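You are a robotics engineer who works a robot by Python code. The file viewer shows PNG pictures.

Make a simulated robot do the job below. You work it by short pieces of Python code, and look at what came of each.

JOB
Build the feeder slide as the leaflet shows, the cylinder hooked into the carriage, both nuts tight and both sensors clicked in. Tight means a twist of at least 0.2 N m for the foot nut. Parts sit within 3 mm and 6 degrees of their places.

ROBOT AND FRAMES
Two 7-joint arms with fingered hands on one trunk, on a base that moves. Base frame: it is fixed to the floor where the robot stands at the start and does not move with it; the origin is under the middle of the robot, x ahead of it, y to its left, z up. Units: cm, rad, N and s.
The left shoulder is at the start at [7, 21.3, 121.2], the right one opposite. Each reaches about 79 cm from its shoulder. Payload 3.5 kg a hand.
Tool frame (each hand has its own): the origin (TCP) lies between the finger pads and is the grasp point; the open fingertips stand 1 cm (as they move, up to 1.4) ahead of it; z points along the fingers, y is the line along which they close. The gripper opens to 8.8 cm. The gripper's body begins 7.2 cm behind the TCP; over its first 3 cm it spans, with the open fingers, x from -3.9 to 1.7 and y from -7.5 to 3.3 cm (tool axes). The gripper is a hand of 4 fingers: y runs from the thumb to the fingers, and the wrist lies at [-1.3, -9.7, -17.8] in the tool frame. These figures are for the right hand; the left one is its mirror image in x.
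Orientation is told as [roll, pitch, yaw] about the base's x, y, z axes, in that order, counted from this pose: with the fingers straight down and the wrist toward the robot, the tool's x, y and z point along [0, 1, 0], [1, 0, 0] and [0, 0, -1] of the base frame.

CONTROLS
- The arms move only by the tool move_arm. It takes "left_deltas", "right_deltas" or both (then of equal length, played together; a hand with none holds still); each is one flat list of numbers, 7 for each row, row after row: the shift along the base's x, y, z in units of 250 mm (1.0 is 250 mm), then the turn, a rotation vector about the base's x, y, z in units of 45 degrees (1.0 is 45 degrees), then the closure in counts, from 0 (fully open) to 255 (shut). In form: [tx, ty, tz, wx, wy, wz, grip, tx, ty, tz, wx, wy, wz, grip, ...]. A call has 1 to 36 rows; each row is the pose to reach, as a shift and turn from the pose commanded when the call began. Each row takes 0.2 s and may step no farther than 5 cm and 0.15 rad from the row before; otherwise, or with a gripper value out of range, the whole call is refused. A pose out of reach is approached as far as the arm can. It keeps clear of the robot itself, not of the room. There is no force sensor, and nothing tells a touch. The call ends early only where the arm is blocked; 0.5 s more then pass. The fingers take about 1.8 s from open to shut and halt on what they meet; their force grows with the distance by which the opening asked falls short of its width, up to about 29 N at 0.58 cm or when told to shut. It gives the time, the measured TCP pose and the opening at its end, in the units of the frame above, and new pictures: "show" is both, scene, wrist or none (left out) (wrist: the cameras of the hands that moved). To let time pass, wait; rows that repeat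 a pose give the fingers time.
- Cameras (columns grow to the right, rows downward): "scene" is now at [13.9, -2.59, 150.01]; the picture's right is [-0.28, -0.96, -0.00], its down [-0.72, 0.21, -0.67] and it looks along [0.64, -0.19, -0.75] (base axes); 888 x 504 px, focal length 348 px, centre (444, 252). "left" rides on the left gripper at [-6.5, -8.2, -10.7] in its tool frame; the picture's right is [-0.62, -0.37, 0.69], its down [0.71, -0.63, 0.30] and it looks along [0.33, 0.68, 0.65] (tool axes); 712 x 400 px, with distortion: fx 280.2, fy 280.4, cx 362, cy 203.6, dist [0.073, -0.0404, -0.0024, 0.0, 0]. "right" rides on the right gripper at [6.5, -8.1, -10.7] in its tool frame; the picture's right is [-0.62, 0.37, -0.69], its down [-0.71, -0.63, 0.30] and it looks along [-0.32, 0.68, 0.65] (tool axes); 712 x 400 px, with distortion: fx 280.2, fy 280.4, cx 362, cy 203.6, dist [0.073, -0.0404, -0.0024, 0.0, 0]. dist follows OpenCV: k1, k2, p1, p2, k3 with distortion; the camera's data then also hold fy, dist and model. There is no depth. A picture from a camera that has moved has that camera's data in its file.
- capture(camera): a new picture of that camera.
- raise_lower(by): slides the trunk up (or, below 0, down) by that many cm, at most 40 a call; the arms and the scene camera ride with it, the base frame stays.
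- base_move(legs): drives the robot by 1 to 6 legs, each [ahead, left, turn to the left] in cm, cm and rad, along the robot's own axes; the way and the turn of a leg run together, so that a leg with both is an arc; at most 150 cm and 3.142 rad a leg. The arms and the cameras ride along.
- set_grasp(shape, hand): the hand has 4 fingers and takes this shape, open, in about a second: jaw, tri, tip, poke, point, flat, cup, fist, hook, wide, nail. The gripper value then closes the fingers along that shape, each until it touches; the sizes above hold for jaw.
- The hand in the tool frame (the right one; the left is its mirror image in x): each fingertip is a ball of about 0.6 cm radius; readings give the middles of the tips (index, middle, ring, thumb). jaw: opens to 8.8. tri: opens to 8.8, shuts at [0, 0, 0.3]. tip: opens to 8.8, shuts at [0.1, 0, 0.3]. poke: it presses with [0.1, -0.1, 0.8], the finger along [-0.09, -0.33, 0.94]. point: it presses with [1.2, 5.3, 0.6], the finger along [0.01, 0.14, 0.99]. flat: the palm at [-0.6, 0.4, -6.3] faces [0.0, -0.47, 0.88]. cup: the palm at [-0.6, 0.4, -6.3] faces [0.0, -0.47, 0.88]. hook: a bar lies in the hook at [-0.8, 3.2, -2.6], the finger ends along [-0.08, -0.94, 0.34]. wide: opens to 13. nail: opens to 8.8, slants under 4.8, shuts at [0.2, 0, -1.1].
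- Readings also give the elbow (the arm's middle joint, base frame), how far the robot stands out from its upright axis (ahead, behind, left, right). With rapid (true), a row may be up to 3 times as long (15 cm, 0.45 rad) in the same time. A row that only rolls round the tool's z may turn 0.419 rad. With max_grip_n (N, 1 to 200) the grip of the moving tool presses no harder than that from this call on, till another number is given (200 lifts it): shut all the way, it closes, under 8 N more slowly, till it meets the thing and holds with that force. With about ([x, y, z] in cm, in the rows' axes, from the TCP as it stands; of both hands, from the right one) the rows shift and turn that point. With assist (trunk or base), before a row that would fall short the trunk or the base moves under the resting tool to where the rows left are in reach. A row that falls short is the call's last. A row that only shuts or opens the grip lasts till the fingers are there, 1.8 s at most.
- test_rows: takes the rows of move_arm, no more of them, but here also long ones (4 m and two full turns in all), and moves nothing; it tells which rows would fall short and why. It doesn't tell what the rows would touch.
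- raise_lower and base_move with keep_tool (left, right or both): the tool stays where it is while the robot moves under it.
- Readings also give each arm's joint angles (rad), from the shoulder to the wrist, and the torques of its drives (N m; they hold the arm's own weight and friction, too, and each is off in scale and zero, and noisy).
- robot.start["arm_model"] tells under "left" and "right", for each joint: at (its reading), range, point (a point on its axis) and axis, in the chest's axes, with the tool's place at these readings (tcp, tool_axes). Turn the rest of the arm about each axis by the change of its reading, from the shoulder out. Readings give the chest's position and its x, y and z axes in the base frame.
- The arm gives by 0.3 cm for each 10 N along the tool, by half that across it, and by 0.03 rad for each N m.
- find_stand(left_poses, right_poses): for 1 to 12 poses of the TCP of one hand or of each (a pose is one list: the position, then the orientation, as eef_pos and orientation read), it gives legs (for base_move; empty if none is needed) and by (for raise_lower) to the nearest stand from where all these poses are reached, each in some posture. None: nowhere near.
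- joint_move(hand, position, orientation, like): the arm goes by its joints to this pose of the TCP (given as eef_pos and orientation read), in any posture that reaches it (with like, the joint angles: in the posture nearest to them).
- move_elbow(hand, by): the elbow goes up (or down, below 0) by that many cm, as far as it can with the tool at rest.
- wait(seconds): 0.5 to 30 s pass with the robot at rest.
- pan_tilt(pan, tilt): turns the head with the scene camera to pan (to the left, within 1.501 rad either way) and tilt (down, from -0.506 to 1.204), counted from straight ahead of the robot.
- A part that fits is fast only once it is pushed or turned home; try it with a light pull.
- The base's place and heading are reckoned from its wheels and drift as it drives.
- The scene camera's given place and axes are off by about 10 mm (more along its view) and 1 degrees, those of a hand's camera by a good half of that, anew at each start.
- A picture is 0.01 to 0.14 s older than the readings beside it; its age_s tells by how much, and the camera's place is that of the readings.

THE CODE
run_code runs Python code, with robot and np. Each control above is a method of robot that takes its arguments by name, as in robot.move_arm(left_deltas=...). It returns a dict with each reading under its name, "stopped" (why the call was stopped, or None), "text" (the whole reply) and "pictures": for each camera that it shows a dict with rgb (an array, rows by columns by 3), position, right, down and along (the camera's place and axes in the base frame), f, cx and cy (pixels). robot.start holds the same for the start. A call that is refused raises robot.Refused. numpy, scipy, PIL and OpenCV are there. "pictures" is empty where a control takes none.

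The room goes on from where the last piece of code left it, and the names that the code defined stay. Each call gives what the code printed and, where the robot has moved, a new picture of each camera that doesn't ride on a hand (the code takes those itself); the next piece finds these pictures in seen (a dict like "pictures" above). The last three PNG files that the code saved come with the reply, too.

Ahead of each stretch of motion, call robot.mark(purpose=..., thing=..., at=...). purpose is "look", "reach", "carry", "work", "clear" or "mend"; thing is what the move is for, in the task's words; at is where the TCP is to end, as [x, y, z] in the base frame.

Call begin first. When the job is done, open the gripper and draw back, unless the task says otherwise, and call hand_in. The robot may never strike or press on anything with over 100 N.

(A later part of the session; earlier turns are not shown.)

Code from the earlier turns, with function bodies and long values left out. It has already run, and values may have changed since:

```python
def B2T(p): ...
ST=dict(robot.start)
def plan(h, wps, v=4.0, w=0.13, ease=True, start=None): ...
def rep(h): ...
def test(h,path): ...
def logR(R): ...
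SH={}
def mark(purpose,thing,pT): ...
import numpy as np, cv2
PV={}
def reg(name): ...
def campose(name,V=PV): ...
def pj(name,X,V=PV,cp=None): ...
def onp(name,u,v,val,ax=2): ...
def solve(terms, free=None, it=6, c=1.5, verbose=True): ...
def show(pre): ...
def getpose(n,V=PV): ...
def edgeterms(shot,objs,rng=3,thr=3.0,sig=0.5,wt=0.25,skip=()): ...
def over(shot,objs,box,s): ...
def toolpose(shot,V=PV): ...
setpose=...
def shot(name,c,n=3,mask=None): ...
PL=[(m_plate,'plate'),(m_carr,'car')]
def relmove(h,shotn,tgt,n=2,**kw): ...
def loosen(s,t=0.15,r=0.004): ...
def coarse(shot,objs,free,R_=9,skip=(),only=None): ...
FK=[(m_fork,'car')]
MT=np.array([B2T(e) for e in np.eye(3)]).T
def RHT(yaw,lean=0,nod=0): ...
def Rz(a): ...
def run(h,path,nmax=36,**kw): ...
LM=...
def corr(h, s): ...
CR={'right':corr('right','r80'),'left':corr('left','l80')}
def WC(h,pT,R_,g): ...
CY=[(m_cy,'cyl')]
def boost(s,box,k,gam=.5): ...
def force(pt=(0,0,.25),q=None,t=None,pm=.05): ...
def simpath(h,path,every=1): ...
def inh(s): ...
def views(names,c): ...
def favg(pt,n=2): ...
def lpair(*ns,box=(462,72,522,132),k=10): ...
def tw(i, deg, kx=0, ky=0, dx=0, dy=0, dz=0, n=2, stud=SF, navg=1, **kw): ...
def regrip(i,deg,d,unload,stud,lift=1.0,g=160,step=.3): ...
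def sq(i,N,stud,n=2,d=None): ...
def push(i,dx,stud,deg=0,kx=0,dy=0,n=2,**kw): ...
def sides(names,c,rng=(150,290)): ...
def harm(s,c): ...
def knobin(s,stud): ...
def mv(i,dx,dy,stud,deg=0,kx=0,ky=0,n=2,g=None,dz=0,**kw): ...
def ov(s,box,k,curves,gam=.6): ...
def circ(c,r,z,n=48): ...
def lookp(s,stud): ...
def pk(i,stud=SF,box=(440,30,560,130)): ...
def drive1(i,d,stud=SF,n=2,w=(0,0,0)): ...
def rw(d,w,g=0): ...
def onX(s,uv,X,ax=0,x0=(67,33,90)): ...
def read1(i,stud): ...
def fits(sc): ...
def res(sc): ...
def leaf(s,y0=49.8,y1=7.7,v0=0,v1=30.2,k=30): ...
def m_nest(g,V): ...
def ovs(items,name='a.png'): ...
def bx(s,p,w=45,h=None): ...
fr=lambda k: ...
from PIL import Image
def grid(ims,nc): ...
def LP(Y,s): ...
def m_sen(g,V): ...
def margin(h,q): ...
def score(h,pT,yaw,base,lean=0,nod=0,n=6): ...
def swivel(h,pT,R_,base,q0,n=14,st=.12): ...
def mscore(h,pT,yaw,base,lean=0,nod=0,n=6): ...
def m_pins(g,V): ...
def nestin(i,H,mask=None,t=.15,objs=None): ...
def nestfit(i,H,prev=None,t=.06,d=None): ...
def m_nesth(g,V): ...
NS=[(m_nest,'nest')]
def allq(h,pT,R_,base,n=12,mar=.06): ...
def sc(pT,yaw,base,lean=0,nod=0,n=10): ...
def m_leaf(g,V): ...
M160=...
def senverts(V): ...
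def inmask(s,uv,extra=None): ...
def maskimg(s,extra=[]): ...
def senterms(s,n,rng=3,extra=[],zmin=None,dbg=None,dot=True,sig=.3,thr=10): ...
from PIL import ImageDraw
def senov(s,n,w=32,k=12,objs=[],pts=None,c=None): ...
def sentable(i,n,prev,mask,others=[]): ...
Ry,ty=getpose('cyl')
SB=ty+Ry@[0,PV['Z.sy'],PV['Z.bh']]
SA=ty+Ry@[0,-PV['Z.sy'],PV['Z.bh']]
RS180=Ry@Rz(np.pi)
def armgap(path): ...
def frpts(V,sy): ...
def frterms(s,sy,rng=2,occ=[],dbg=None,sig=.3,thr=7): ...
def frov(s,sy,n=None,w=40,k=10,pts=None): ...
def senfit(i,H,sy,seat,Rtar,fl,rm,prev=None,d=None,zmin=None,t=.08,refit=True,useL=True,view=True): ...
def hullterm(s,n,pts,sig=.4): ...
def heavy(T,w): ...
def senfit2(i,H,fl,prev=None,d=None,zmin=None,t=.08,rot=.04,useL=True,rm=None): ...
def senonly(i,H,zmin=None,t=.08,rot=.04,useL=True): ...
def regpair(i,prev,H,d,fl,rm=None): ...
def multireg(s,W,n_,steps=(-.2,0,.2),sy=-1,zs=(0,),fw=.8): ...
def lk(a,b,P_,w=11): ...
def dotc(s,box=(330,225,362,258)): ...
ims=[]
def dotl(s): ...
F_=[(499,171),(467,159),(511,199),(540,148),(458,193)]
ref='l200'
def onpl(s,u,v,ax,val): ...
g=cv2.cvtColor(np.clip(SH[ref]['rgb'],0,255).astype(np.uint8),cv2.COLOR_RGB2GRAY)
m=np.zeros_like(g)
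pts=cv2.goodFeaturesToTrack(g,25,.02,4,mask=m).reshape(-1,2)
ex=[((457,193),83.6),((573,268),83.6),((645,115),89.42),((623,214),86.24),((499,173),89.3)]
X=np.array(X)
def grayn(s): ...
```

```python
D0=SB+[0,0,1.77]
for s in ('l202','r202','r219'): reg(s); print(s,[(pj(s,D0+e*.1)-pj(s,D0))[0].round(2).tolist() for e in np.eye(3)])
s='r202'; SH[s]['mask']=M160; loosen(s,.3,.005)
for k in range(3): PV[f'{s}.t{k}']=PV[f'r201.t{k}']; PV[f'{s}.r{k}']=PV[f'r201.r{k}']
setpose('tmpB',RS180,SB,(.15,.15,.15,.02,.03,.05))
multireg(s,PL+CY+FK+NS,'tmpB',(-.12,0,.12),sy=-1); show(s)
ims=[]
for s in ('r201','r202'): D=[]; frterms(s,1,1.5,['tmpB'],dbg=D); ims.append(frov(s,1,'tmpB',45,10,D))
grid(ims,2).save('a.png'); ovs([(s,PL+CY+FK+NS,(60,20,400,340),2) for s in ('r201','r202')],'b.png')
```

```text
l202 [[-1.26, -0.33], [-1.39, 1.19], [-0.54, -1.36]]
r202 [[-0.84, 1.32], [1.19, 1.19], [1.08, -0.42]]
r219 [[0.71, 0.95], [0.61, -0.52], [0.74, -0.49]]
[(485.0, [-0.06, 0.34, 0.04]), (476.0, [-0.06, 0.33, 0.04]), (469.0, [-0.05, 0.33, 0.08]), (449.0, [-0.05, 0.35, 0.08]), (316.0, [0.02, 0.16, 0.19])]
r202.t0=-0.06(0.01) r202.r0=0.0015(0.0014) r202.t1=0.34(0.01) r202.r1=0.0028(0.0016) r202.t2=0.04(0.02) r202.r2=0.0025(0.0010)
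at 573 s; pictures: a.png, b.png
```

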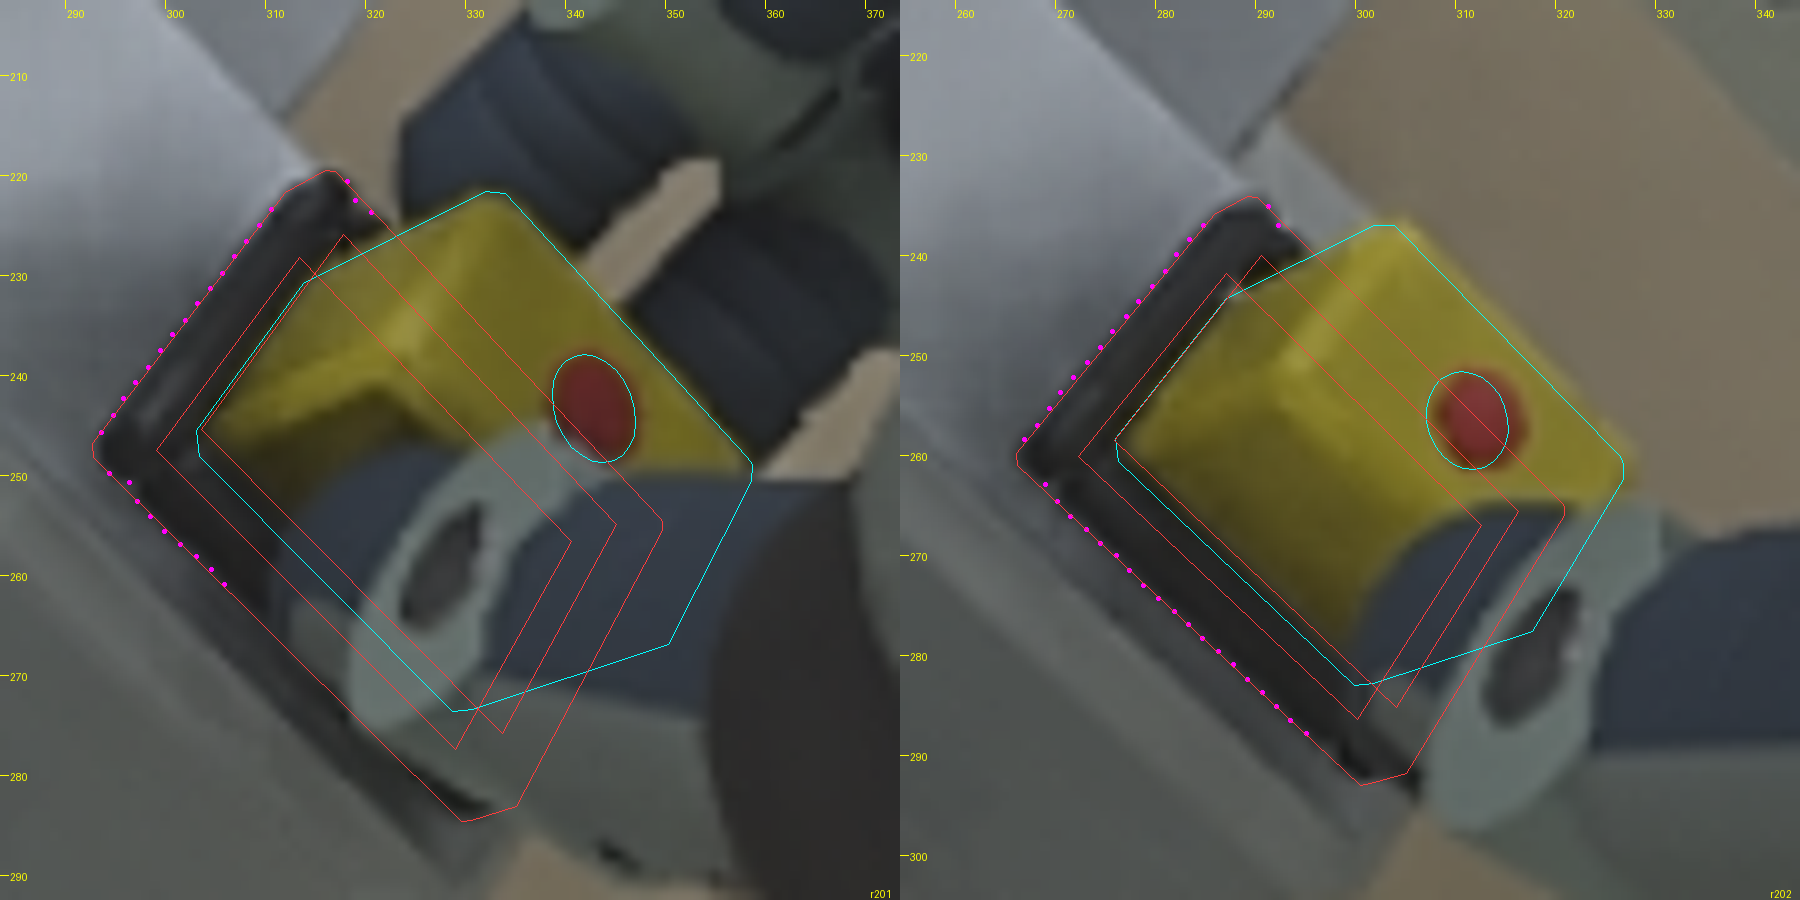

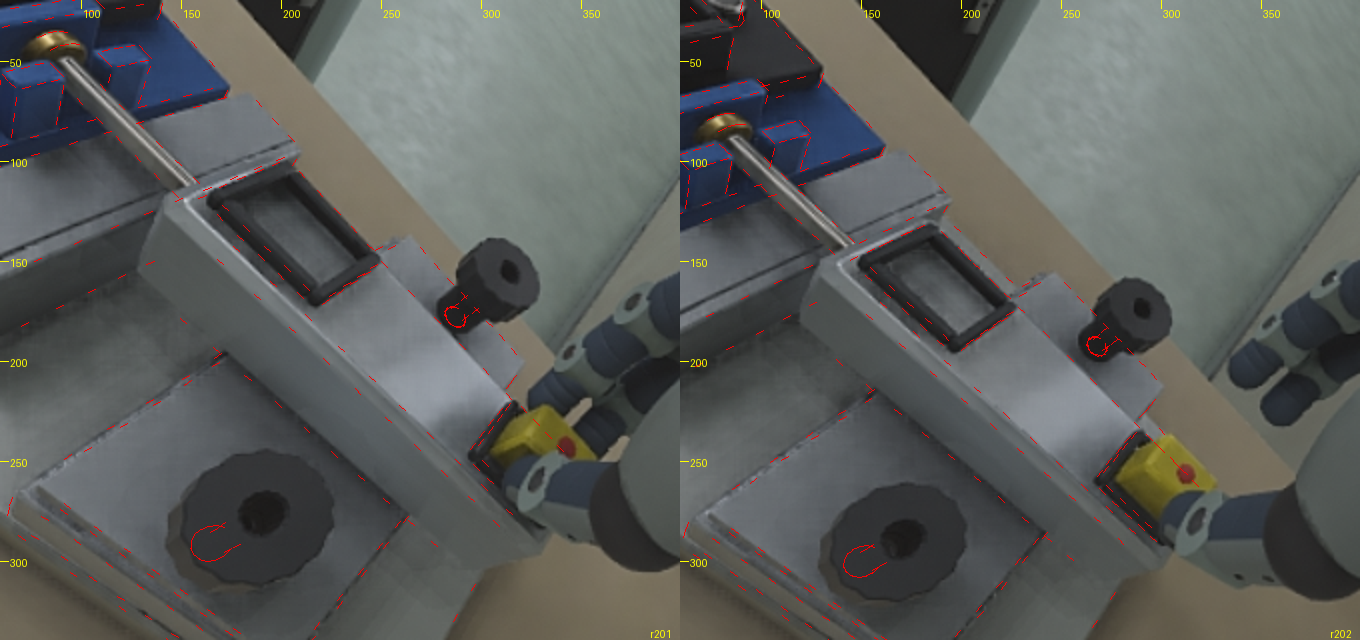

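```python
A_=np.array([[-.84,1.19,1.08],[1.32,1.19,-.42],[-1.26,-1.39,-.54],[-.33,1.19,-1.36]]); 
def dotr(s,c,w=12):
    c=np.round(c).astype(int); box=(c[0]-w,c[1]-w,c[0]+w,c[1]+w); a=SH[s]['rgb'][box[1]:box[3],box[0]:box[2]].astype(float); m=np.clip(a[...,0]-a[...,1]-15,0,None); yy,xx=np.mgrid[box[1]:box[3],box[0]:box[2]]; return np.array([(m*xx).sum(),(m*yy).sum()])/m.sum()
e=[dotr(s,pj(s,D0)[0])-pj(s,D0)[0] for s in ('r201','r202')]; print(e, np.linalg.lstsq(A_,np.r_[e[1]-e[0],-1.05,-1.2],rcond=None)[0])
CR['right']=corr('right','r219')
Rg=RHT(180.05,0,-1); pg=SB+[0,0,1.6]
wps=[WC('right',[68.3,32.5,96],RHT(150,3,-2),140),WC('right',pg+[0,0,2.6],Rg,160)]
path=plan('right',wps,v=3.5,w=.14); print(len(path)); q=simpath('right',path,2); print(armgap(path)); test('right',path+[WC('right',pg,Rg,160)]);
```

```text
[array([ 0.11396412, -0.70158362]), array([ 1.2103923 , -0.22654266])] [0.31688989 0.22137742 0.949254  ]
11
0 [68.5 28.  96.4] [ 1.63  0.67  1.04  2.25  0.41  0.37 -1.37] 0.0 [ 93.   1. 128.] {'panel': (13.9, 1), 'wedge': (16.5, 1), 'wall': (19.1, 0)} 9.1
2 [68.6 30.  96.4] [ 1.66  0.59  1.05  2.09  0.41  0.1  -1.57] 0.0 [ 92.   4. 129.] {'panel': (14.2, 1), 'wedge': (15.9, 2), 'wall': (19.7, 0)} 12.2
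4 [68.5 31.8 96.2] [ 1.68  0.47  1.05  1.92  0.43 -0.16 -1.77] 0.0 [ 91.   7. 130.] {'panel': (14.5, 1), 'wedge': (15.0, 2), 'wall': (20.8, 0)} 15.7
6 [68.4 33.4 95.9] [ 1.7   0.34  1.02  1.74  0.45 -0.39 -1.98] 0.0 [ 89.  10. 130.] {'panel': (14.1, 2), 'wedge': (14.5, 2), 'wall': (22.6, 0)} 19.2
8 [68.1 34.8 94.7] [ 1.7   0.18  0.96  1.56  0.46 -0.61 -2.2 ] 0.0 [ 87.  14. 130.] {'panel': (13.5, 7), 'wedge': (14.1, 2), 'wall': (25.2, 0)} 21.4
10 [68.  35.5 93.8] [ 1.7   0.09  0.91  1.45  0.46 -0.72 -2.32] 0.0 [ 85.  16. 130.] {'panel': (13.1, 6), 'wedge': (14.2, 2), 'wall': (27.0, 0)} 21.6
[11.0, 9.9, 9.0, 8.3, 7.8, 7.3, 7.0, 6.7, 6.6, 6.4, 6.2]
every row is in reach
right fingertips at the last pose, as now bent (base frame): [[72.8, 11.2, 90.9], [73.2, 12.5, 90.9], [77.4, 12.5, 95.9], [79.2, 9.7, 90.9]]
at 573 s; pictures: scene
```

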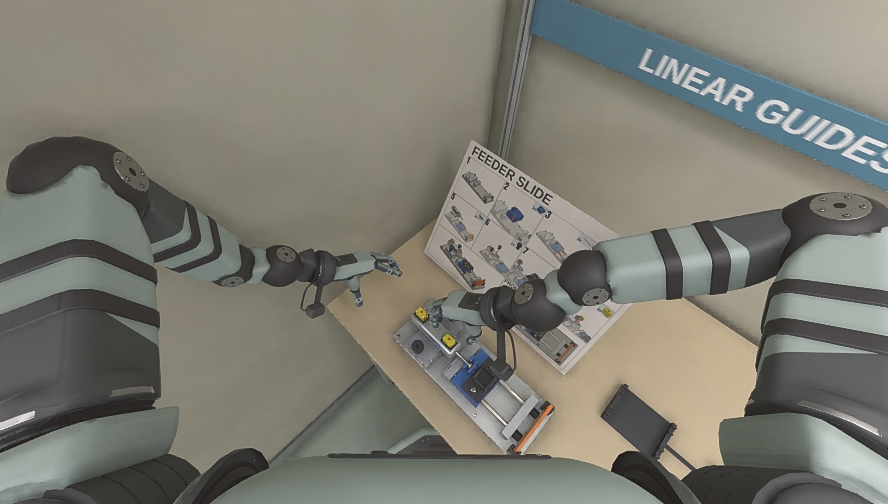

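```python
def lkreg(s,ref,X,init=(0,0)):
    a=pj(ref,X).astype(np.float32); b0=(a+np.array(init)).astype(np.float32)
    b,ok,er=cv2.calcOpticalFlowPyrLK(grayn(ref),grayn(s),a.reshape(-1,1,2),b0.reshape(-1,1,2).copy(),winSize=(13,13),maxLevel=1,flags=cv2.OPTFLOW_USE_INITIAL_FLOW,criteria=(3,50,.003)); b=b.reshape(-1,2)
    loosen(s,.5,.01)
    for k in range(3): PV[f'{s}.t{k}']=PV[f'{s}.r{k}']=0
    solve([(lambda V,i=i:(pj(s,X[i],V)[0]-b[i])/.15) for i in range(len(X))],free=lambda k:k.startswith(s+'.'),it=8,verbose=False); return np.median(np.linalg.norm(pj(s,X)-b,axis=1))
XL=X.copy(); ims=[]
for s in ('l214','l216','l217','l218','l219'):
    r_=lkreg(s,'l200',XL,(1,.5))
    # resample the patch onto the plane through the sensor's near side, in table axes
    yy,zz=np.meshgrid(np.linspace(1.5,-1.5,360),np.linspace(2.2,-.2,288)); P_=np.c_[np.full(yy.size,SA[0]-.66),SA[1]+yy.ravel(),SA[2]+zz.ravel()]; uv=pj(s,P_).astype(np.float32)
    a=cv2.remap(SH[s]['rgb'].astype(np.float32),uv[:,0].reshape(yy.shape),uv[:,1].reshape(yy.shape),cv2.INTER_CUBIC)
    im=Image.fromarray(np.clip(255*(np.clip(a,0,255)/255)**.8,0,255).astype(np.uint8)); d=ImageDraw.Draw(im)
    for z in (0,.4,1.63,1.73,1.83): y=(2.2-z)/2.4*287; d.line([(0,y),(12,y)],fill=(255,0,0)); d.line([(345,y),(359,y)],fill=(255,0,0))
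    d.text((4,4),s,fill=(255,0,0)); ims.append(im)
    Y_=np.minimum(a[...,0],a[...,1]*1.25)-a[...,2]; col=Y_[:, 290:298].mean(1); k=np.where(col>35)[0]; print(s,round(r_,2),'top of far corner z',(2.2-k[0]*2.4/287).round(3) if len(k) else None,col.max().round(0))
grid(ims,5).save('a.png')
```

```text
l214 0.05 top of far corner z None 18.0
l216 0.07 top of far corner z 1.656 61.0
l217 0.09 top of far corner z 1.64 62.0
l218 0.07 top of far corner z 1.631 60.0
l219 0.06 top of far corner z 1.707 79.0
at 573 s; pictures: a.png
```

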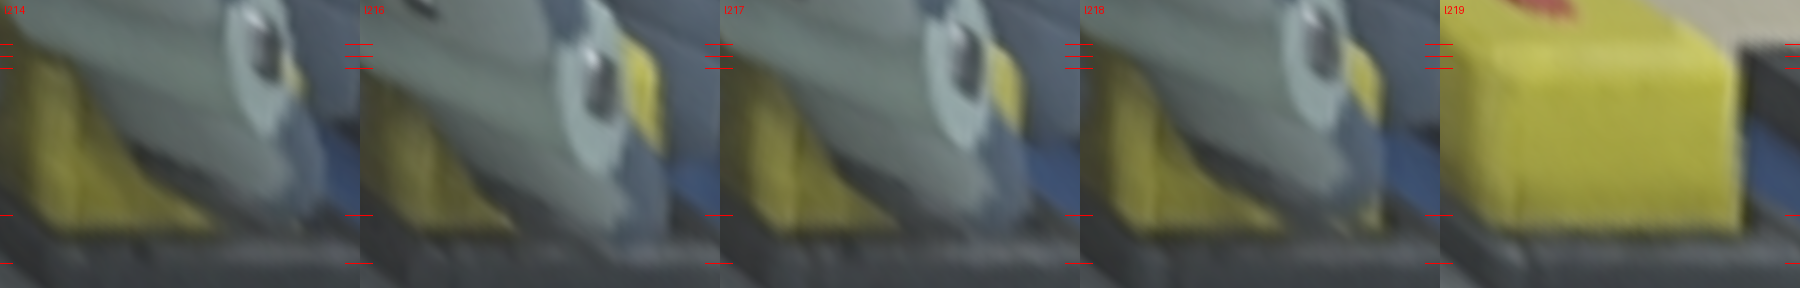

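```python
def localoff(s,sy,occ=[]):
    # pixel offset of the frame's outline from the model in shot s
    tot=np.zeros(2)
    D=[]; T_=frterms(s,sy,2,occ,dbg=D); fn=T_[0]; r0=fn(PV)*.3
    J=[]
    for k in range(3):
        V=dict(PV); V['cyl.'+'xyz'[k]]+=.01; J.append((fn(V)*.3-r0)/.01)
    J=np.array(J).T; c=frpts(PV,sy).mean(0); Pm=np.array([(pj(s,c+e*.01)-pj(s,c))[0]/.01 for e in np.eye(3)]).T; N=J@np.linalg.pinv(Pm); w=np.ones(len(r0))
    for _ in range(5): d=-np.linalg.lstsq(N*w[:,None],r0*w,rcond=None)[0]; w=1/np.sqrt(1+((N@d+r0)/.3)**2)
    return d,len(r0)
for s in ('l192','l196','l197','l210','l211','l202'): print(s,round(lkreg(s,'l200',XL,(.5,.3)),2),'A',localoff(s,-1) if s!='l211' else None,'B',localoff(s,1) if s in('l192','l196') else None)
lkreg('l219','l200',XL,(1,.5)); 
DA=SA+[0,0,1.77]; DB=SB+[0,0,1.77]
for s in ('l219',): print('left dot A',dotr(s,pj(s,DA)[0],11)-pj(s,DA)[0],'B',dotr(s,pj(s,DB)[0],10)-pj(s,DB)[0],'B held',dotr('l200',pj('l200',DB)[0],10)-pj('l200',DB)[0])
print('px/mm at A, left',[(pj('l219',DA+e*.1)-pj('l219',DA))[0].round(2).tolist() for e in np.eye(3)])
for s in ('r214','r216','r217','r218','r219'):
    if s=='r216': continue
    print(s,'dot A',(dotr(s,pj(s,DA)[0],10)-pj(s,DA)[0]).round(2),'frame off',localoff(s,-1,['senA'])[0].round(2),[(pj(s,DA+e*.1)-pj(s,DA))[0].round(2).tolist() for e in np.eye(3)])
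```

```text
l192 0.04 A (array([-0.09714645,  0.03585368]), 127) B (array([-0.28540681, -0.42215467]), 113)
l196 0.05 A (array([-0.16926808,  0.08584934]), 126) B (array([-0.22349277, -0.31857211]), 103)
l197 0.05 A (array([-0.06237589,  0.0232866 ]), 126) B None
l210 0.06 A (array([-0.21210599,  0.04317959]), 127) B None
l211 0.06 A None B None
l202 0.04 A (array([-0.30522219,  0.19678139]), 126) B None
left dot A [0.25435307 0.06738473] B [-0.85384371 -1.61558942] B held [ 0.19172405 -0.49519633]
px/mm at A, left [[-1.82, 0.1], [-1.4, 1.22], [-0.21, -1.72]]
r214 dot A [-1.21 -0.69] frame off [0.36 0.19] [[1.21, 1.58], [1.05, -1.08], [1.22, -0.68]]
r217 dot A [-0.68 -1.13] frame off [0.81 0.34] [[1.21, 1.57], [1.05, -1.07], [1.2, -0.67]]
r218 dot A [-0.41  0.04] frame off [ 0.09 -0.06] [[1.19, 1.57], [1.06, -1.06], [1.19, -0.66]]
r219 dot A [ 0.38 -0.88] frame off [-1.47  1.45] [[0.97, 1.24], [1.08, -0.93], [0.76, -0.46]]
at 573 s; pictures: none, as the robot has not moved
```

```python
import inspect
from PIL import Image
l=shot('l220','left',4,mask=LM); r=shot('r220','right',4)
print(lkreg('l220','l200',XL,(1,.5)))
for nm,D in (('A',DA),('B',DB)):
    c=pj('l220',D)[0]; print(nm,c.round(1),(dotr('l220',c,10)-c).round(2))
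cA=pj('l220',DA)[0]; cB=pj('l220',DB)[0]
def crop(s,c,w,k):
    im=Image.fromarray(np.clip(SH[s]['rgb'],0,255).astype(np.uint8)); c=np.round(c).astype(int)
    return im.crop((c[0]-w,c[1]-w,c[0]+w,c[1]+w)).resize((2*w*k,2*w*k),Image.BICUBIC)
a=crop('l220',cB,50,8); b=crop('l220',cA,50,8)
im=Image.new('RGB',(1600,800)); im.paste(a,(0,0)); im.paste(b,(800,0)); im.save('a.png')
Image.fromarray(np.clip(np.hstack([l['rgb'],r['rgb']]),0,255).astype(np.uint8)).save('b.png')
rep('right'); rep('left')
```

```text
0.052139713549141035
A [603.2  28.3] [0.27 0.06]
B [494.9 121.6] [-0.83 -1.61]
right T [68.49 27.43 96.42] rpy(deg) [  6.9  -3.2 104.7] w 5.13 q [1.628, 0.686, 1.035, 2.309, 0.412, 0.463, -1.306] elbowT [ 93.   1. 128.] tau [9.91, -0.8, 3.81, 1.7, -0.71, 0.07, 0.03] t 573.2
left T [65.15 45.97 91.25] rpy(deg) [-16.5 -12.   -5.7] w 8.8 q [1.827, 0.412, 0.007, 1.758, -0.792, -0.045, -1.185] elbowT [ 44.  52. 132.] tau [12.52, -0.83, 2.3, -1.13, -1.16, 0.07, 0.06] t 573.2
at 573 s; pictures: a.png, b.png
```

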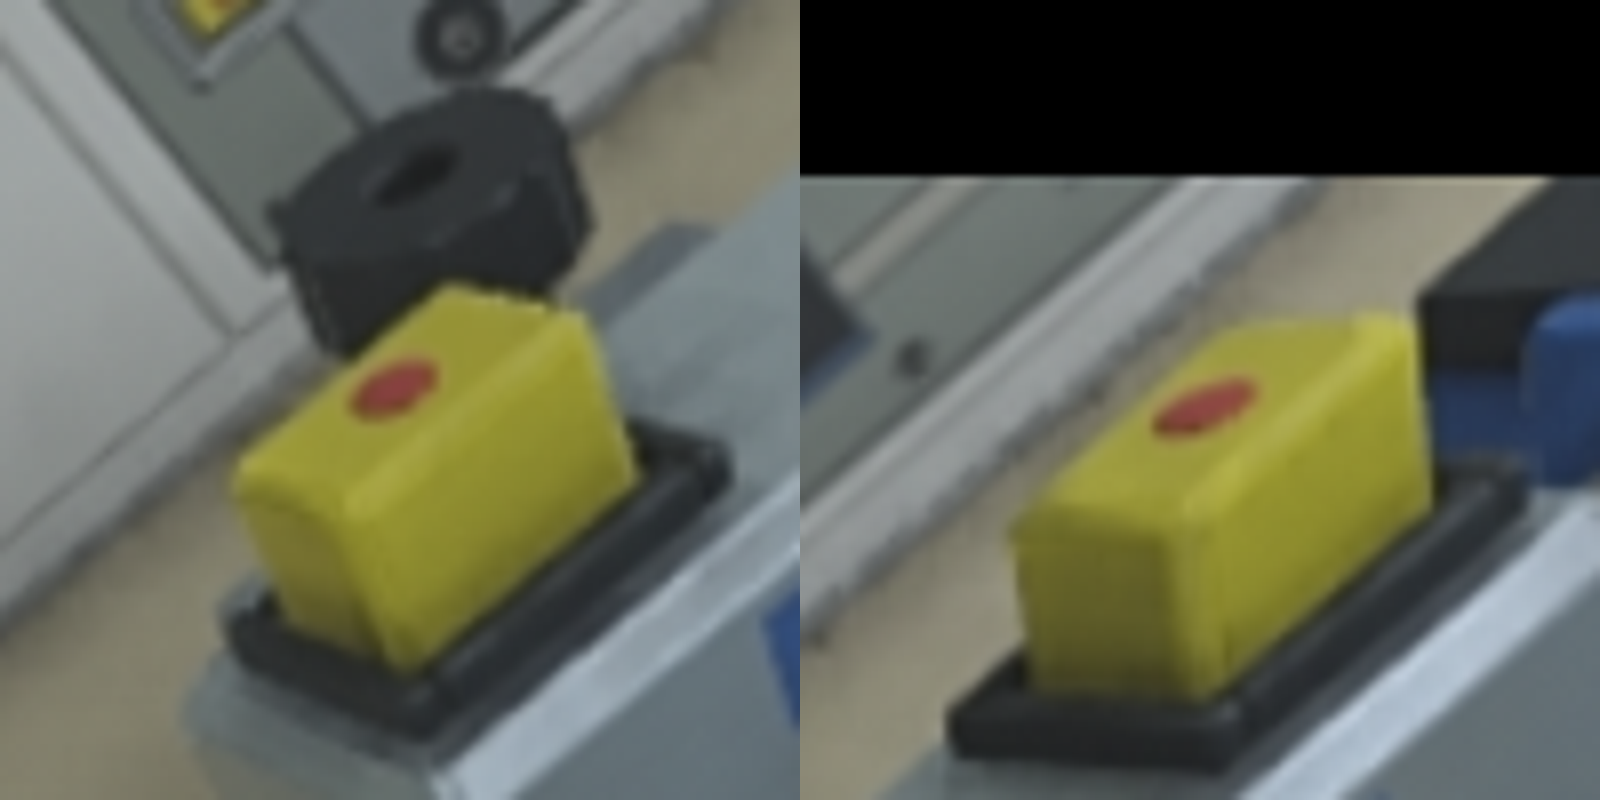

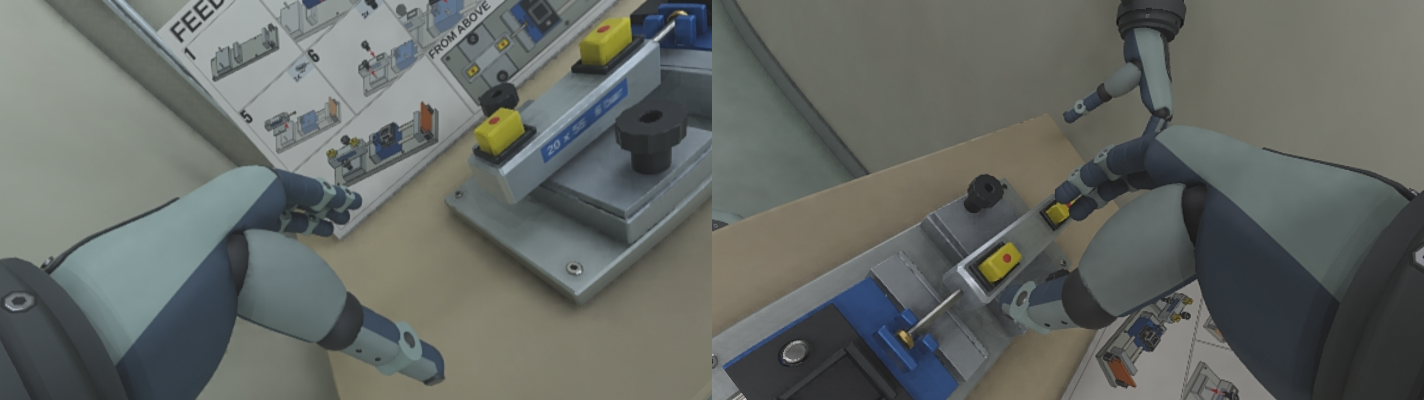

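```python
CR['right']=corr('right','r219'); Rg=RHT(180.05,0,-1); pg=SB+np.array([0,0,1.6])
wps=[WC('right',[68.3,32.5,96],RHT(150,3,-2),140),WC('right',pg+[0,0,2.6],Rg,160)]
path=plan('right',wps,v=3.5,w=.14); print(len(path))
for p,R_,g in path: print(B2T(p).round(1),g,end='; ')
print(); print(test('right',path))
mark('mend','left sensor',pg+[0,0,2.6])
r=run('right',path); rep('right')
shot('r221','right',3,mask=M160); shot('l221','left',3,mask=LM)
Image.fromarray(np.clip(np.hstack([SH['l221']['rgb'],SH['r221']['rgb']]),0,255).astype(np.uint8)).save('b.png')
```

```text
11
[68.5 28.  96.4] 104; [68.5 29.  96.4] 111; [68.6 30.  96.4] 118; [68.5 30.9 96.3] 124; [68.5 31.8 96.2] 131; [68.4 32.6 96.1] 138; [68.4 33.4 95.9] 144; [68.3 34.1 95.4] 149; [68.1 34.8 94.7] 154; [68.  35.3 94.1] 158; [68.  35.5 93.8] 160; 
every row is in reach
right fingertips at the last pose, as now bent (base frame): [[72.8, 11.2, 93.5], [73.2, 12.5, 93.5], [77.4, 12.5, 98.5], [79.2, 9.7, 93.5]]
{'stopped': None, 'text': 'every row is in reach\nright fingertips at the last pose, as now bent (base frame): [[72.8, 11.2, 93.5], [73.2, 12.5, 93.5], [77.4, 12.5, 98.5], [79.2, 9.7, 93.5]]', 'every row is in reach': '', 'right fingertips at the last pose, as now bent (base frame)': [[72.8, 11.2, 93.5], [73.2, 12.5, 93.5], [77.4, 12.5, 98.5], [79.2, 9.7, 93.5]], 'pictures': {}}
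right T [67.9  35.76 93.87] rpy(deg) [  -0.2   -1.  -179. ] w 3.3 q [1.73, 0.093, 0.888, 1.491, 0.419, -0.705, -2.293] elbowT [ 85.  16. 130.] tau [14.43, 0.69, 4.06, -0.98, -0.34, -0.17, 0.1] t 575.9
right T [67.9  35.76 93.87] rpy(deg) [  -0.2   -1.  -179. ] w 3.3 q [1.73, 0.093, 0.888, 1.491, 0.419, -0.705, -2.293] elbowT [ 85.  16. 130.] tau [14.43, 0.69, 4.06, -0.98, -0.34, -0.17, 0.1] t 575.9
at 576 s; pictures: scene, b.png
```

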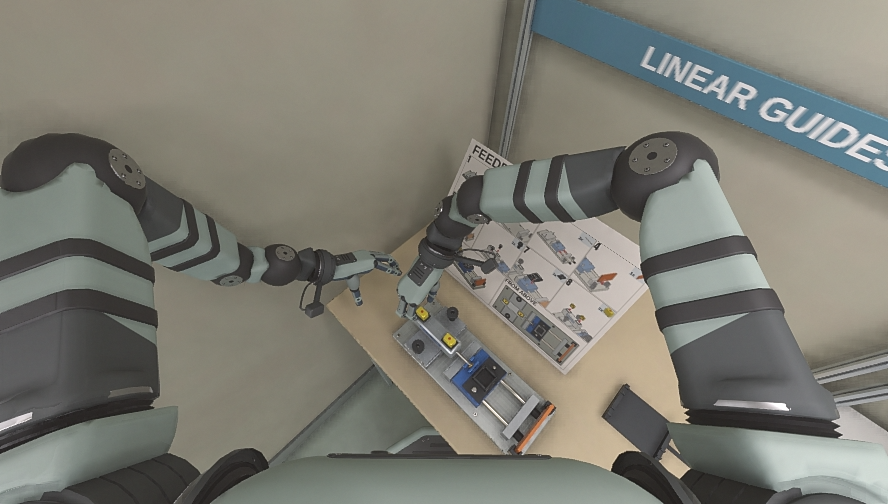

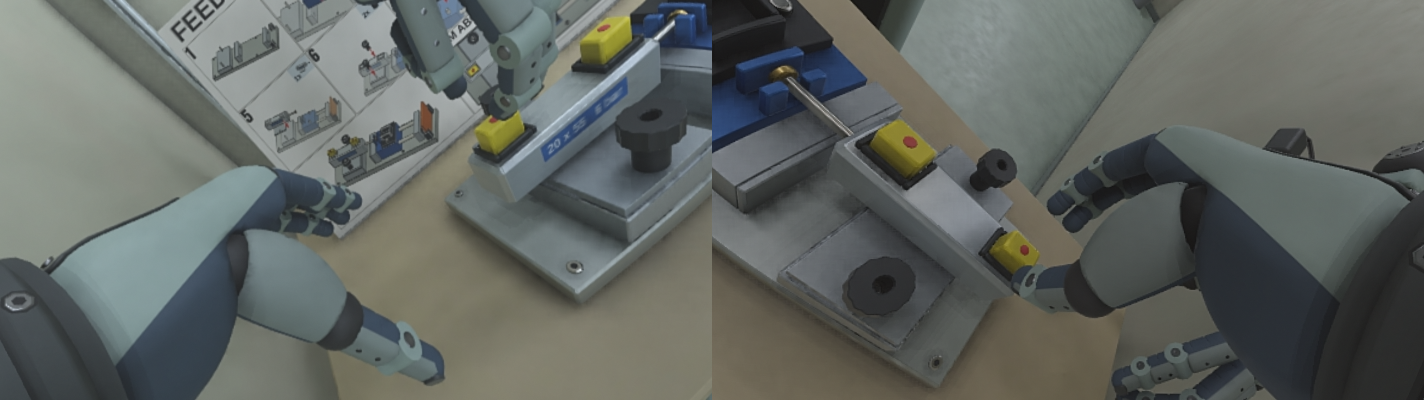

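```python
print([k for k in SH if k[0]=='r' and k[1:].isdigit() and int(k[1:])>=194])
for k in ['r196','r197','r198','r199','r200','r201','r202','r203','r204','r205','r206']:
    if k in SH:
        Rt,ot=toolpose(k); print(k,(ot-SB).round(3),np.degrees(logR(Rt@Rg.T)).round(1),[round(PV.get(f'{k}.t{j}',9),3) for j in range(3)],[round(PV.get(f'{k}.r{j}',9),4) for j in range(3)])
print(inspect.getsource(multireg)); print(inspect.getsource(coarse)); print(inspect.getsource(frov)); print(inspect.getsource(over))
print(getpose('senB')[1]-SB, np.degrees(logR(getpose('senB')[0]@RS180.T)))
print(getpose('senA')[1]-SA)
```

```text
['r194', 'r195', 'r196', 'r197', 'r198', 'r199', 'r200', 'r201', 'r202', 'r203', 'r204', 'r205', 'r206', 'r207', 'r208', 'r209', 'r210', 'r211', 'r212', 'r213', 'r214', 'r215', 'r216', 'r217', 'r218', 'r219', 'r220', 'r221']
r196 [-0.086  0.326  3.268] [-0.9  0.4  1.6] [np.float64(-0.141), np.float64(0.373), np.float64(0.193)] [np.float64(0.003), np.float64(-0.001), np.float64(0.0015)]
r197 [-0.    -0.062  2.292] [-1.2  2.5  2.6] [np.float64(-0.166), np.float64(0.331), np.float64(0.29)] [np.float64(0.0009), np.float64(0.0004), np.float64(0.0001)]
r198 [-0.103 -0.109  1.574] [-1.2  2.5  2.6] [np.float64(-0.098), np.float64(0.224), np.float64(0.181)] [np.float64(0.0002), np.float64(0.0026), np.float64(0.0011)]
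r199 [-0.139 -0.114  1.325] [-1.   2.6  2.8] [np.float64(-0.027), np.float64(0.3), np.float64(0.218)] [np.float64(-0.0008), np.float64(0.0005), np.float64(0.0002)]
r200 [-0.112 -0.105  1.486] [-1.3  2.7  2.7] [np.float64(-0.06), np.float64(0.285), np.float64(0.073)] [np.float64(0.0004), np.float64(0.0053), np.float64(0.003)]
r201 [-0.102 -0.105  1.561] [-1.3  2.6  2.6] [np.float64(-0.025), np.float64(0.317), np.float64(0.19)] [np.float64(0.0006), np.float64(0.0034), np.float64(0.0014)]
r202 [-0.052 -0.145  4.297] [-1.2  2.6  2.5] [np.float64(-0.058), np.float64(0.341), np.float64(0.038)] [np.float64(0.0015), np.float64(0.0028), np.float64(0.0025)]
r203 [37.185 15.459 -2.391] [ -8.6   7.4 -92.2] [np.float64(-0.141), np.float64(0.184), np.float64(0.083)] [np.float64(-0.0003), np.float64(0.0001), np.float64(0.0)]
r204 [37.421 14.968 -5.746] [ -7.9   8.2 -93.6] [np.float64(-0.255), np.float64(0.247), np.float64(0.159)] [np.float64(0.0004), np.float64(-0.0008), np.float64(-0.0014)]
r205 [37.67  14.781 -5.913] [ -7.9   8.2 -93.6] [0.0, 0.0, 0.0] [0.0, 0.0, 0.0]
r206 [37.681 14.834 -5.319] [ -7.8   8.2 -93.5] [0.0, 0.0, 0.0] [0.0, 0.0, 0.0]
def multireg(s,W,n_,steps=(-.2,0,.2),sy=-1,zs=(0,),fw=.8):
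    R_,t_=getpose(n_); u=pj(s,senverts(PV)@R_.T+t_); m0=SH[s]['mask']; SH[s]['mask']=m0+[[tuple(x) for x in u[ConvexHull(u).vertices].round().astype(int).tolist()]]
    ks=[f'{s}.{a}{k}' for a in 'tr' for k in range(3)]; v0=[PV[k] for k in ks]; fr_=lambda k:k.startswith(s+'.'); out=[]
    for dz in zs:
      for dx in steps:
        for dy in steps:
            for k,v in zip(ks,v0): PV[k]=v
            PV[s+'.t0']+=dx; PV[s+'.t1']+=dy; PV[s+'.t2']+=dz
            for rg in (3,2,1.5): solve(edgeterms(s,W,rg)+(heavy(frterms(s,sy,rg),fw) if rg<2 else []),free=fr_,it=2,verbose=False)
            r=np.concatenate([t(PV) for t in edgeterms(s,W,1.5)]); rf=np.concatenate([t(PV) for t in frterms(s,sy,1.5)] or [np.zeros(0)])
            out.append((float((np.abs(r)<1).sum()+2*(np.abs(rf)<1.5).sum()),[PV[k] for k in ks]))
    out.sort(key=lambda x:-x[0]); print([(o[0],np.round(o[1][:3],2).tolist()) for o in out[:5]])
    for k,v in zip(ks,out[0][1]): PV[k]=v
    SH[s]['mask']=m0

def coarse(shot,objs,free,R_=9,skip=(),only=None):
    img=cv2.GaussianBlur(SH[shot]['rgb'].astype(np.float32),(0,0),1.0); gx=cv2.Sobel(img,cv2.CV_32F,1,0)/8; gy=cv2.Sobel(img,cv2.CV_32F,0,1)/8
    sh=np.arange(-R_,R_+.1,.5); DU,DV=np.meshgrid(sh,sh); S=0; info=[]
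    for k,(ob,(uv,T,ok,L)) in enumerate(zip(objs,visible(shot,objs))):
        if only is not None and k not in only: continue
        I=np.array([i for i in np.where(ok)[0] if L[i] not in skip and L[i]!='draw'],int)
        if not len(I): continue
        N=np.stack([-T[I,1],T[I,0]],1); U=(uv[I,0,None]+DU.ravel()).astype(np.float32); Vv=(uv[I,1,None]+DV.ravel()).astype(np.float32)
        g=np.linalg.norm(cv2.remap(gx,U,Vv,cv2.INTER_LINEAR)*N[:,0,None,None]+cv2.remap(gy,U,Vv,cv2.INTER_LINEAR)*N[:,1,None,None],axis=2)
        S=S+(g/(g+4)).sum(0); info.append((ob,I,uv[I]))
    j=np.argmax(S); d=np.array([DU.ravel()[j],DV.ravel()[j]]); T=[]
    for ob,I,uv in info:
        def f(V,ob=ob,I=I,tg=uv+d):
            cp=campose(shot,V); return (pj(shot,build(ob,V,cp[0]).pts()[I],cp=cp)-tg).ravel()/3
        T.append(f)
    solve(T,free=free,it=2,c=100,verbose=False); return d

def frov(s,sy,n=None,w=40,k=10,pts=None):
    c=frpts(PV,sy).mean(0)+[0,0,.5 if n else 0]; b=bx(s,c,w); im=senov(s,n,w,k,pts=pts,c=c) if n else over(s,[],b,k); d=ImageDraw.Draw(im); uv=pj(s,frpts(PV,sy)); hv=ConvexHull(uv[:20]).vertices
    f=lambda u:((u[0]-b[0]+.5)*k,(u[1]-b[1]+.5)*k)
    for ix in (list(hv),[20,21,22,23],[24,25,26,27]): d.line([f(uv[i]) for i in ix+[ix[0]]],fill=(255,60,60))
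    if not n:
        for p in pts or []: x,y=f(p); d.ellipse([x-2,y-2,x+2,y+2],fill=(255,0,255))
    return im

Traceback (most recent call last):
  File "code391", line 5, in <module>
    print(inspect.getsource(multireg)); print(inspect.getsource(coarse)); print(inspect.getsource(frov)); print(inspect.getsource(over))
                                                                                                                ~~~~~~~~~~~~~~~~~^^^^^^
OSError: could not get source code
at 576 s; pictures: none, as the robot has not moved
```

```python
s='r221'; loosen(s,.3,.006)
for k,v in enumerate([-.1,.35,.12]): PV[f'{s}.t{k}']=v
for k,v in enumerate([.002,.001,.002]): PV[f'{s}.r{k}']=v
W=PL+CY+FK
multireg(s,W,'senB',(-.15,0,.15),sy=1)
fr_=lambda k:k.startswith(s+'.')
for rg in (2,1.5,1.5): solve(edgeterms(s,W,rg)+frterms(s,1,rg)+frterms(s,-1,rg)+senterms(s,'senA',rg)+senterms(s,'senB',rg),free=fr_,it=2,verbose=False)
Rt,ot=toolpose(s); print((ot-SB).round(3),np.degrees(logR(Rt@Rg.T)).round(1),[round(float(PV[f'{s}.t{j}']),3) for j in range(3)])
print(getpose('senB')[1]-SB, np.degrees(logR(getpose('senB')[0]@RS180.T)))
print(getpose('senA')[1]-SA)
grid([frov(s,1,'senB',48,10),frov(s,-1,'senA',48,10)],2).save('a.png')
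for nm,D in (('A',DA),('B',DB)):
    c=pj(s,D)[0]; print(nm,c.round(1),(dotr(s,c,10)-c).round(2))
print(ST['right_fingertips'])
print([ (MT@np.zeros(3)) ])
```

```text
[(207.0, [-0.23, 0.14, 0.04]), (207.0, [-0.22, 0.12, 0.08]), (156.0, [-0.21, 0.41, 0.07]), (148.0, [-0.2, 0.46, 0.1]), (144.0, [-0.14, 0.48, 0.26])]
[0.043 0.121 4.165] [ 0.  -0.   0.2] [-0.246, 0.12, 0.029]
[0.04932455 0.01400888 0.11895067] [-0.03107228 -1.54531317  0.0598852 ]
[-0.03918414  0.02363043  0.01783197]
A [197.2 141.1] [0.44 0.28]
B [310.7 249.5] [1.51 0.03]
[[0.7, 2.34, 0.31], [-0.77, 2.23, 0.28], [-2.08, -0.56, -4.6], [0.0, -2.27, 0.27]]
[array([0., 0., 0.])]
at 576 s; pictures: a.png
```

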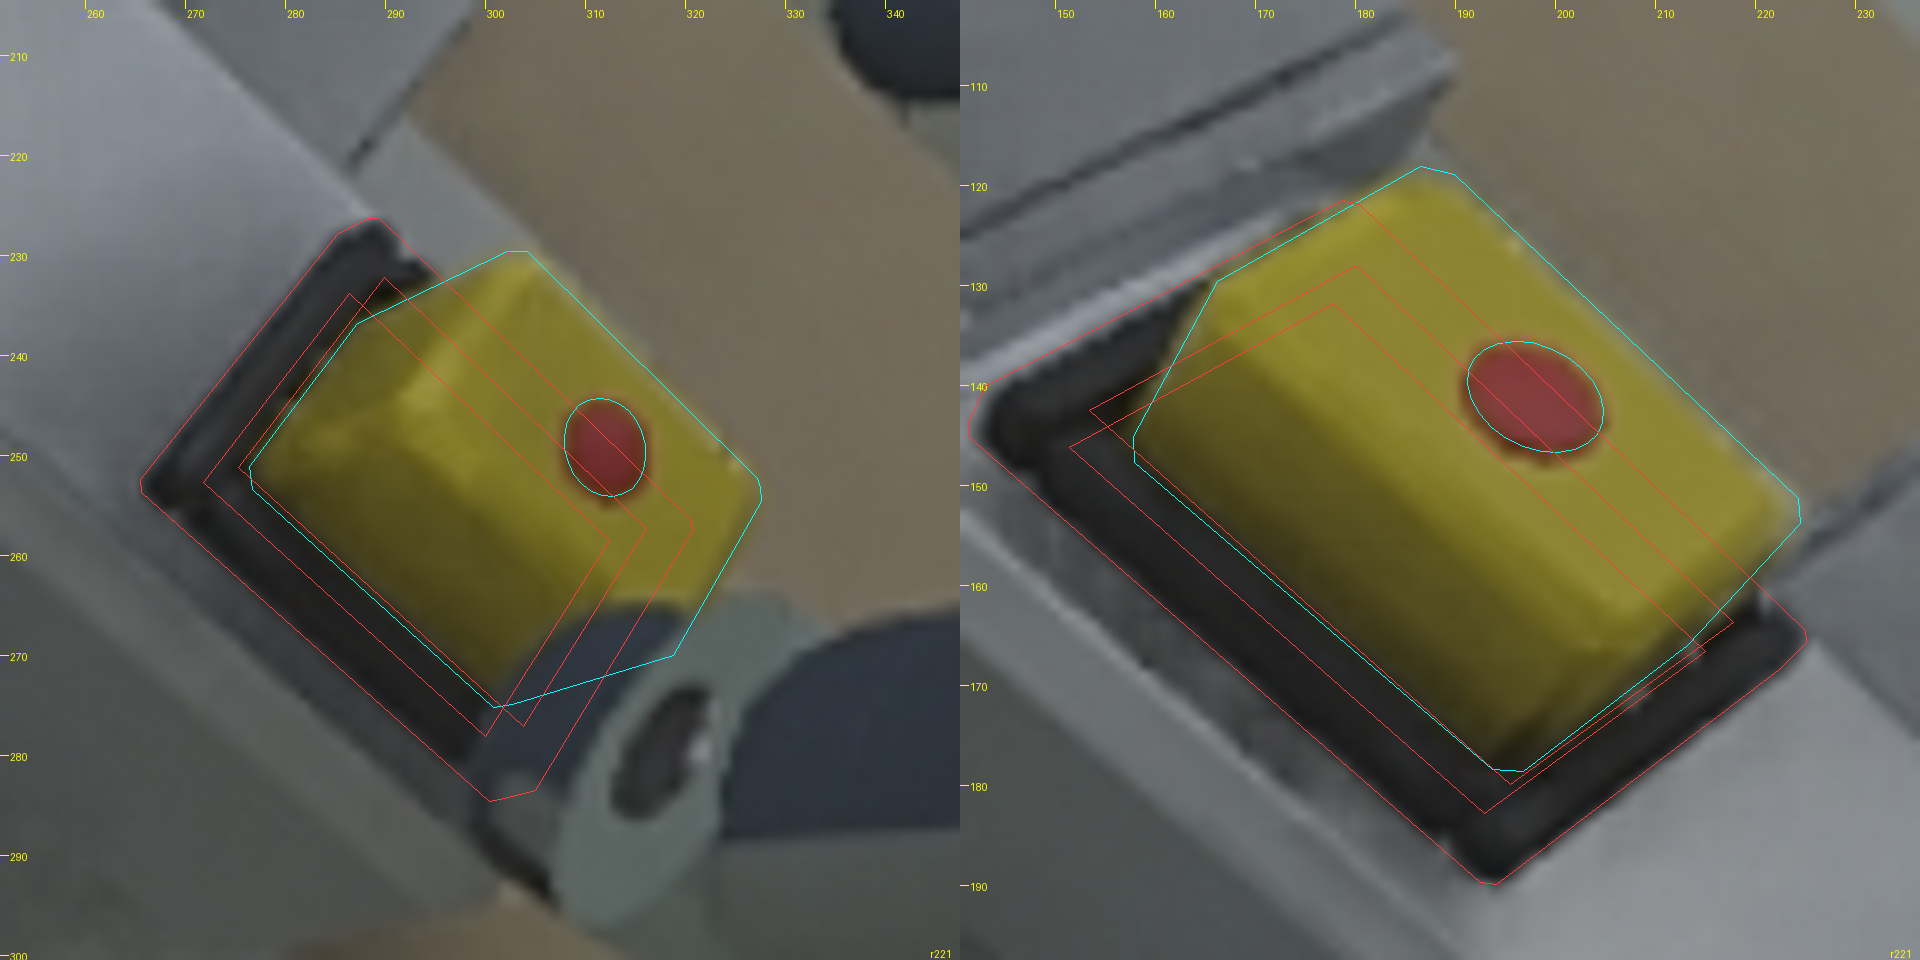

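```python
tg=SB+np.array([-0.02,0.0,1.6])
mark('mend','left sensor',tg)
r=relmove('right','r221',(tg,Rg),n=3,g=170)
wf=force(pt=(0,0,1.6))
shot('r222','right',3,mask=M160); shot('l222','left',3,mask=LM)
a=crop('l222',cB,50,8); b=crop('r222',pj('r222',DB)[0],60,7).resize((800,800))
im=Image.new('RGB',(1600,800)); im.paste(a,(0,0)); im.paste(b,(800,0)); im.save('a.png')
print(ST['right_fingertips'])
```

```text
right T [67.97 35.56 91.13] rpy(deg) [  -0.2   -1.2 -179.5] w 2.85 q [1.672, 0.068, 0.855, 1.445, 0.393, -0.688, -2.313] elbowT [ 84.  16. 128.] tau [14.08, 0.39, 3.6, -1.07, -0.46, -0.17, -0.01] t 576.9
dtau [-0.17  0.46 -0.9   0.45 -0.05  0.05 -0.06] wrench [-0.17  0.2   1.82 -0.05 -0.01 -0.05] sd [0.42 0.66 1.07 0.1  0.05 0.05]
[[0.72, 2.08, 0.32], [-0.64, 1.97, 0.27], [-2.12, -0.61, -4.69], [0.04, -2.12, 0.17]]
at 577 s; pictures: scene, a.png
```

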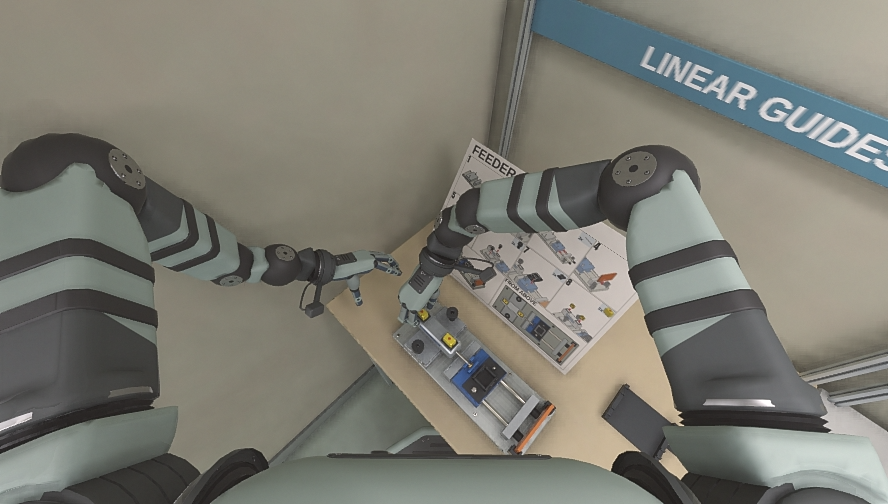

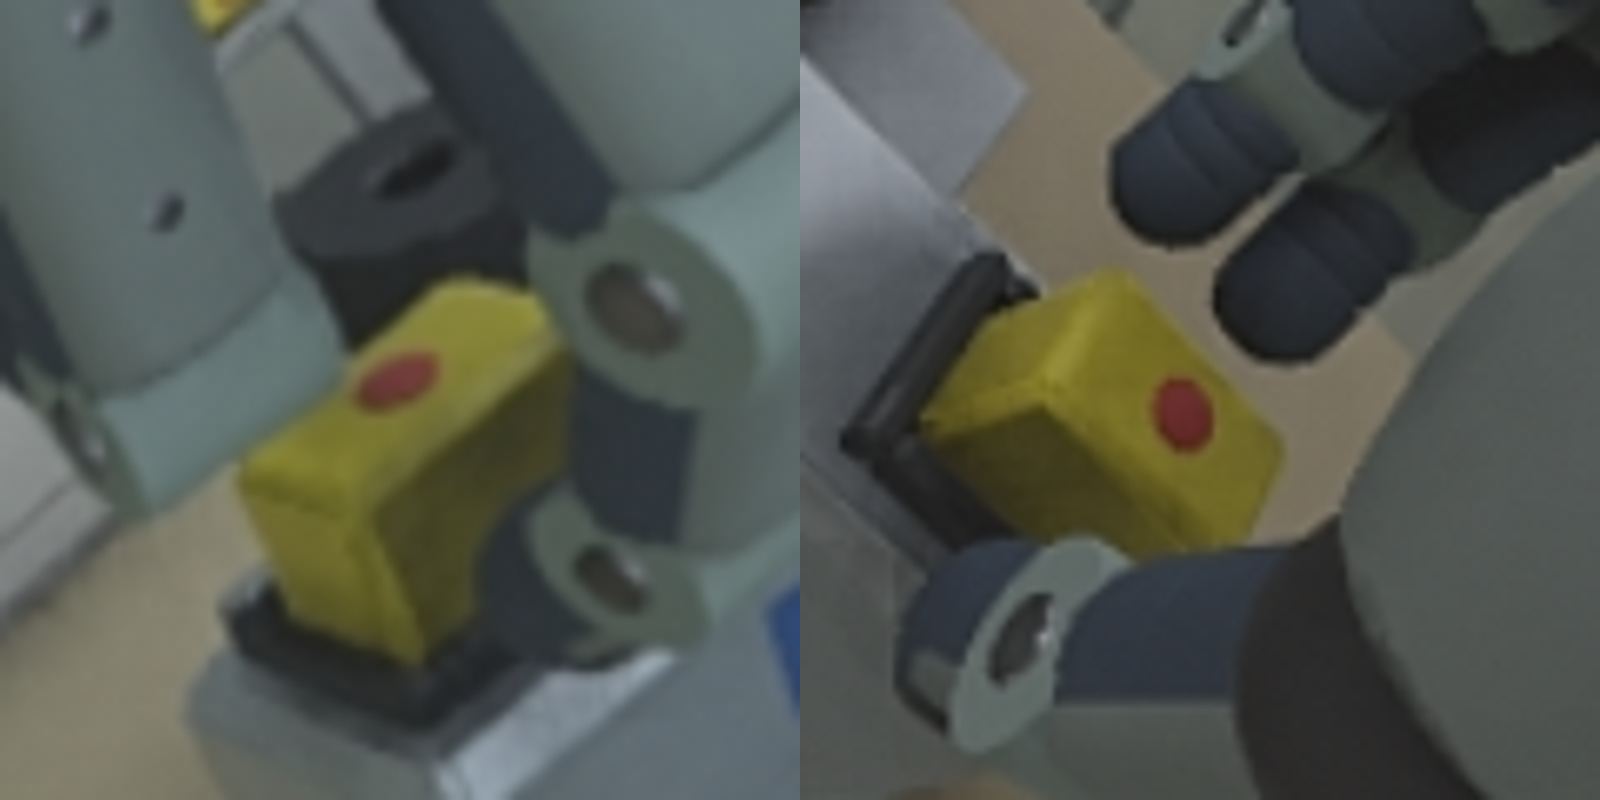

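```python
def regr(s,prev,d,names=('senA','senB')):
    loosen(s,.3,.006)
    for k in range(3): PV[f'{s}.t{k}']=PV[f'{prev}.t{k}']; PV[f'{s}.r{k}']=PV[f'{prev}.r{k}']
    Rp,op=toolpose(prev); Rt,ot=toolpose(s); dd=op+d-ot
    for k in range(3): PV[f'{s}.t{k}']+=dd[k]
    fr_=lambda k:k.startswith(s+'.')
    for rg in (3,3,2,1.5,1.5): solve(edgeterms(s,W,rg)+frterms(s,1,rg)+frterms(s,-1,rg)+sum([senterms(s,n,rg) for n in names],[]),free=fr_,it=2,verbose=False)
    Rt,ot=toolpose(s); print(s,'tcp-SB',(ot-SB).round(3),np.degrees(logR(Rt@Rg.T)).round(1),[round(float(PV[f'{s}.t{j}']),3) for j in range(3)])
regr('r222','r221',tg-toolpose('r221')[1])
s='r222'
grid([frov(s,1,'senB',48,10),frov(s,-1,'senA',48,10)],2).save('a.png')
print(lkreg('l222','l200',XL,(1,.5)))
for nm,D in (('A',DA),('B',DB)):
    c=pj('l222',D)[0]; print(nm,c.round(1),(dotr('l222',c,10)-c).round(2))
```

```text
r222 tcp-SB [-0.078 -0.048  1.583] [-0.2  0.1 -0. ] [-0.169, 0.141, 0.151]
0.07100385751693673
A [603.5  27.4] [ 0.22 -0.01]
B [495.4 120.5] [-0.82 -1.76]
at 577 s; pictures: a.png
```

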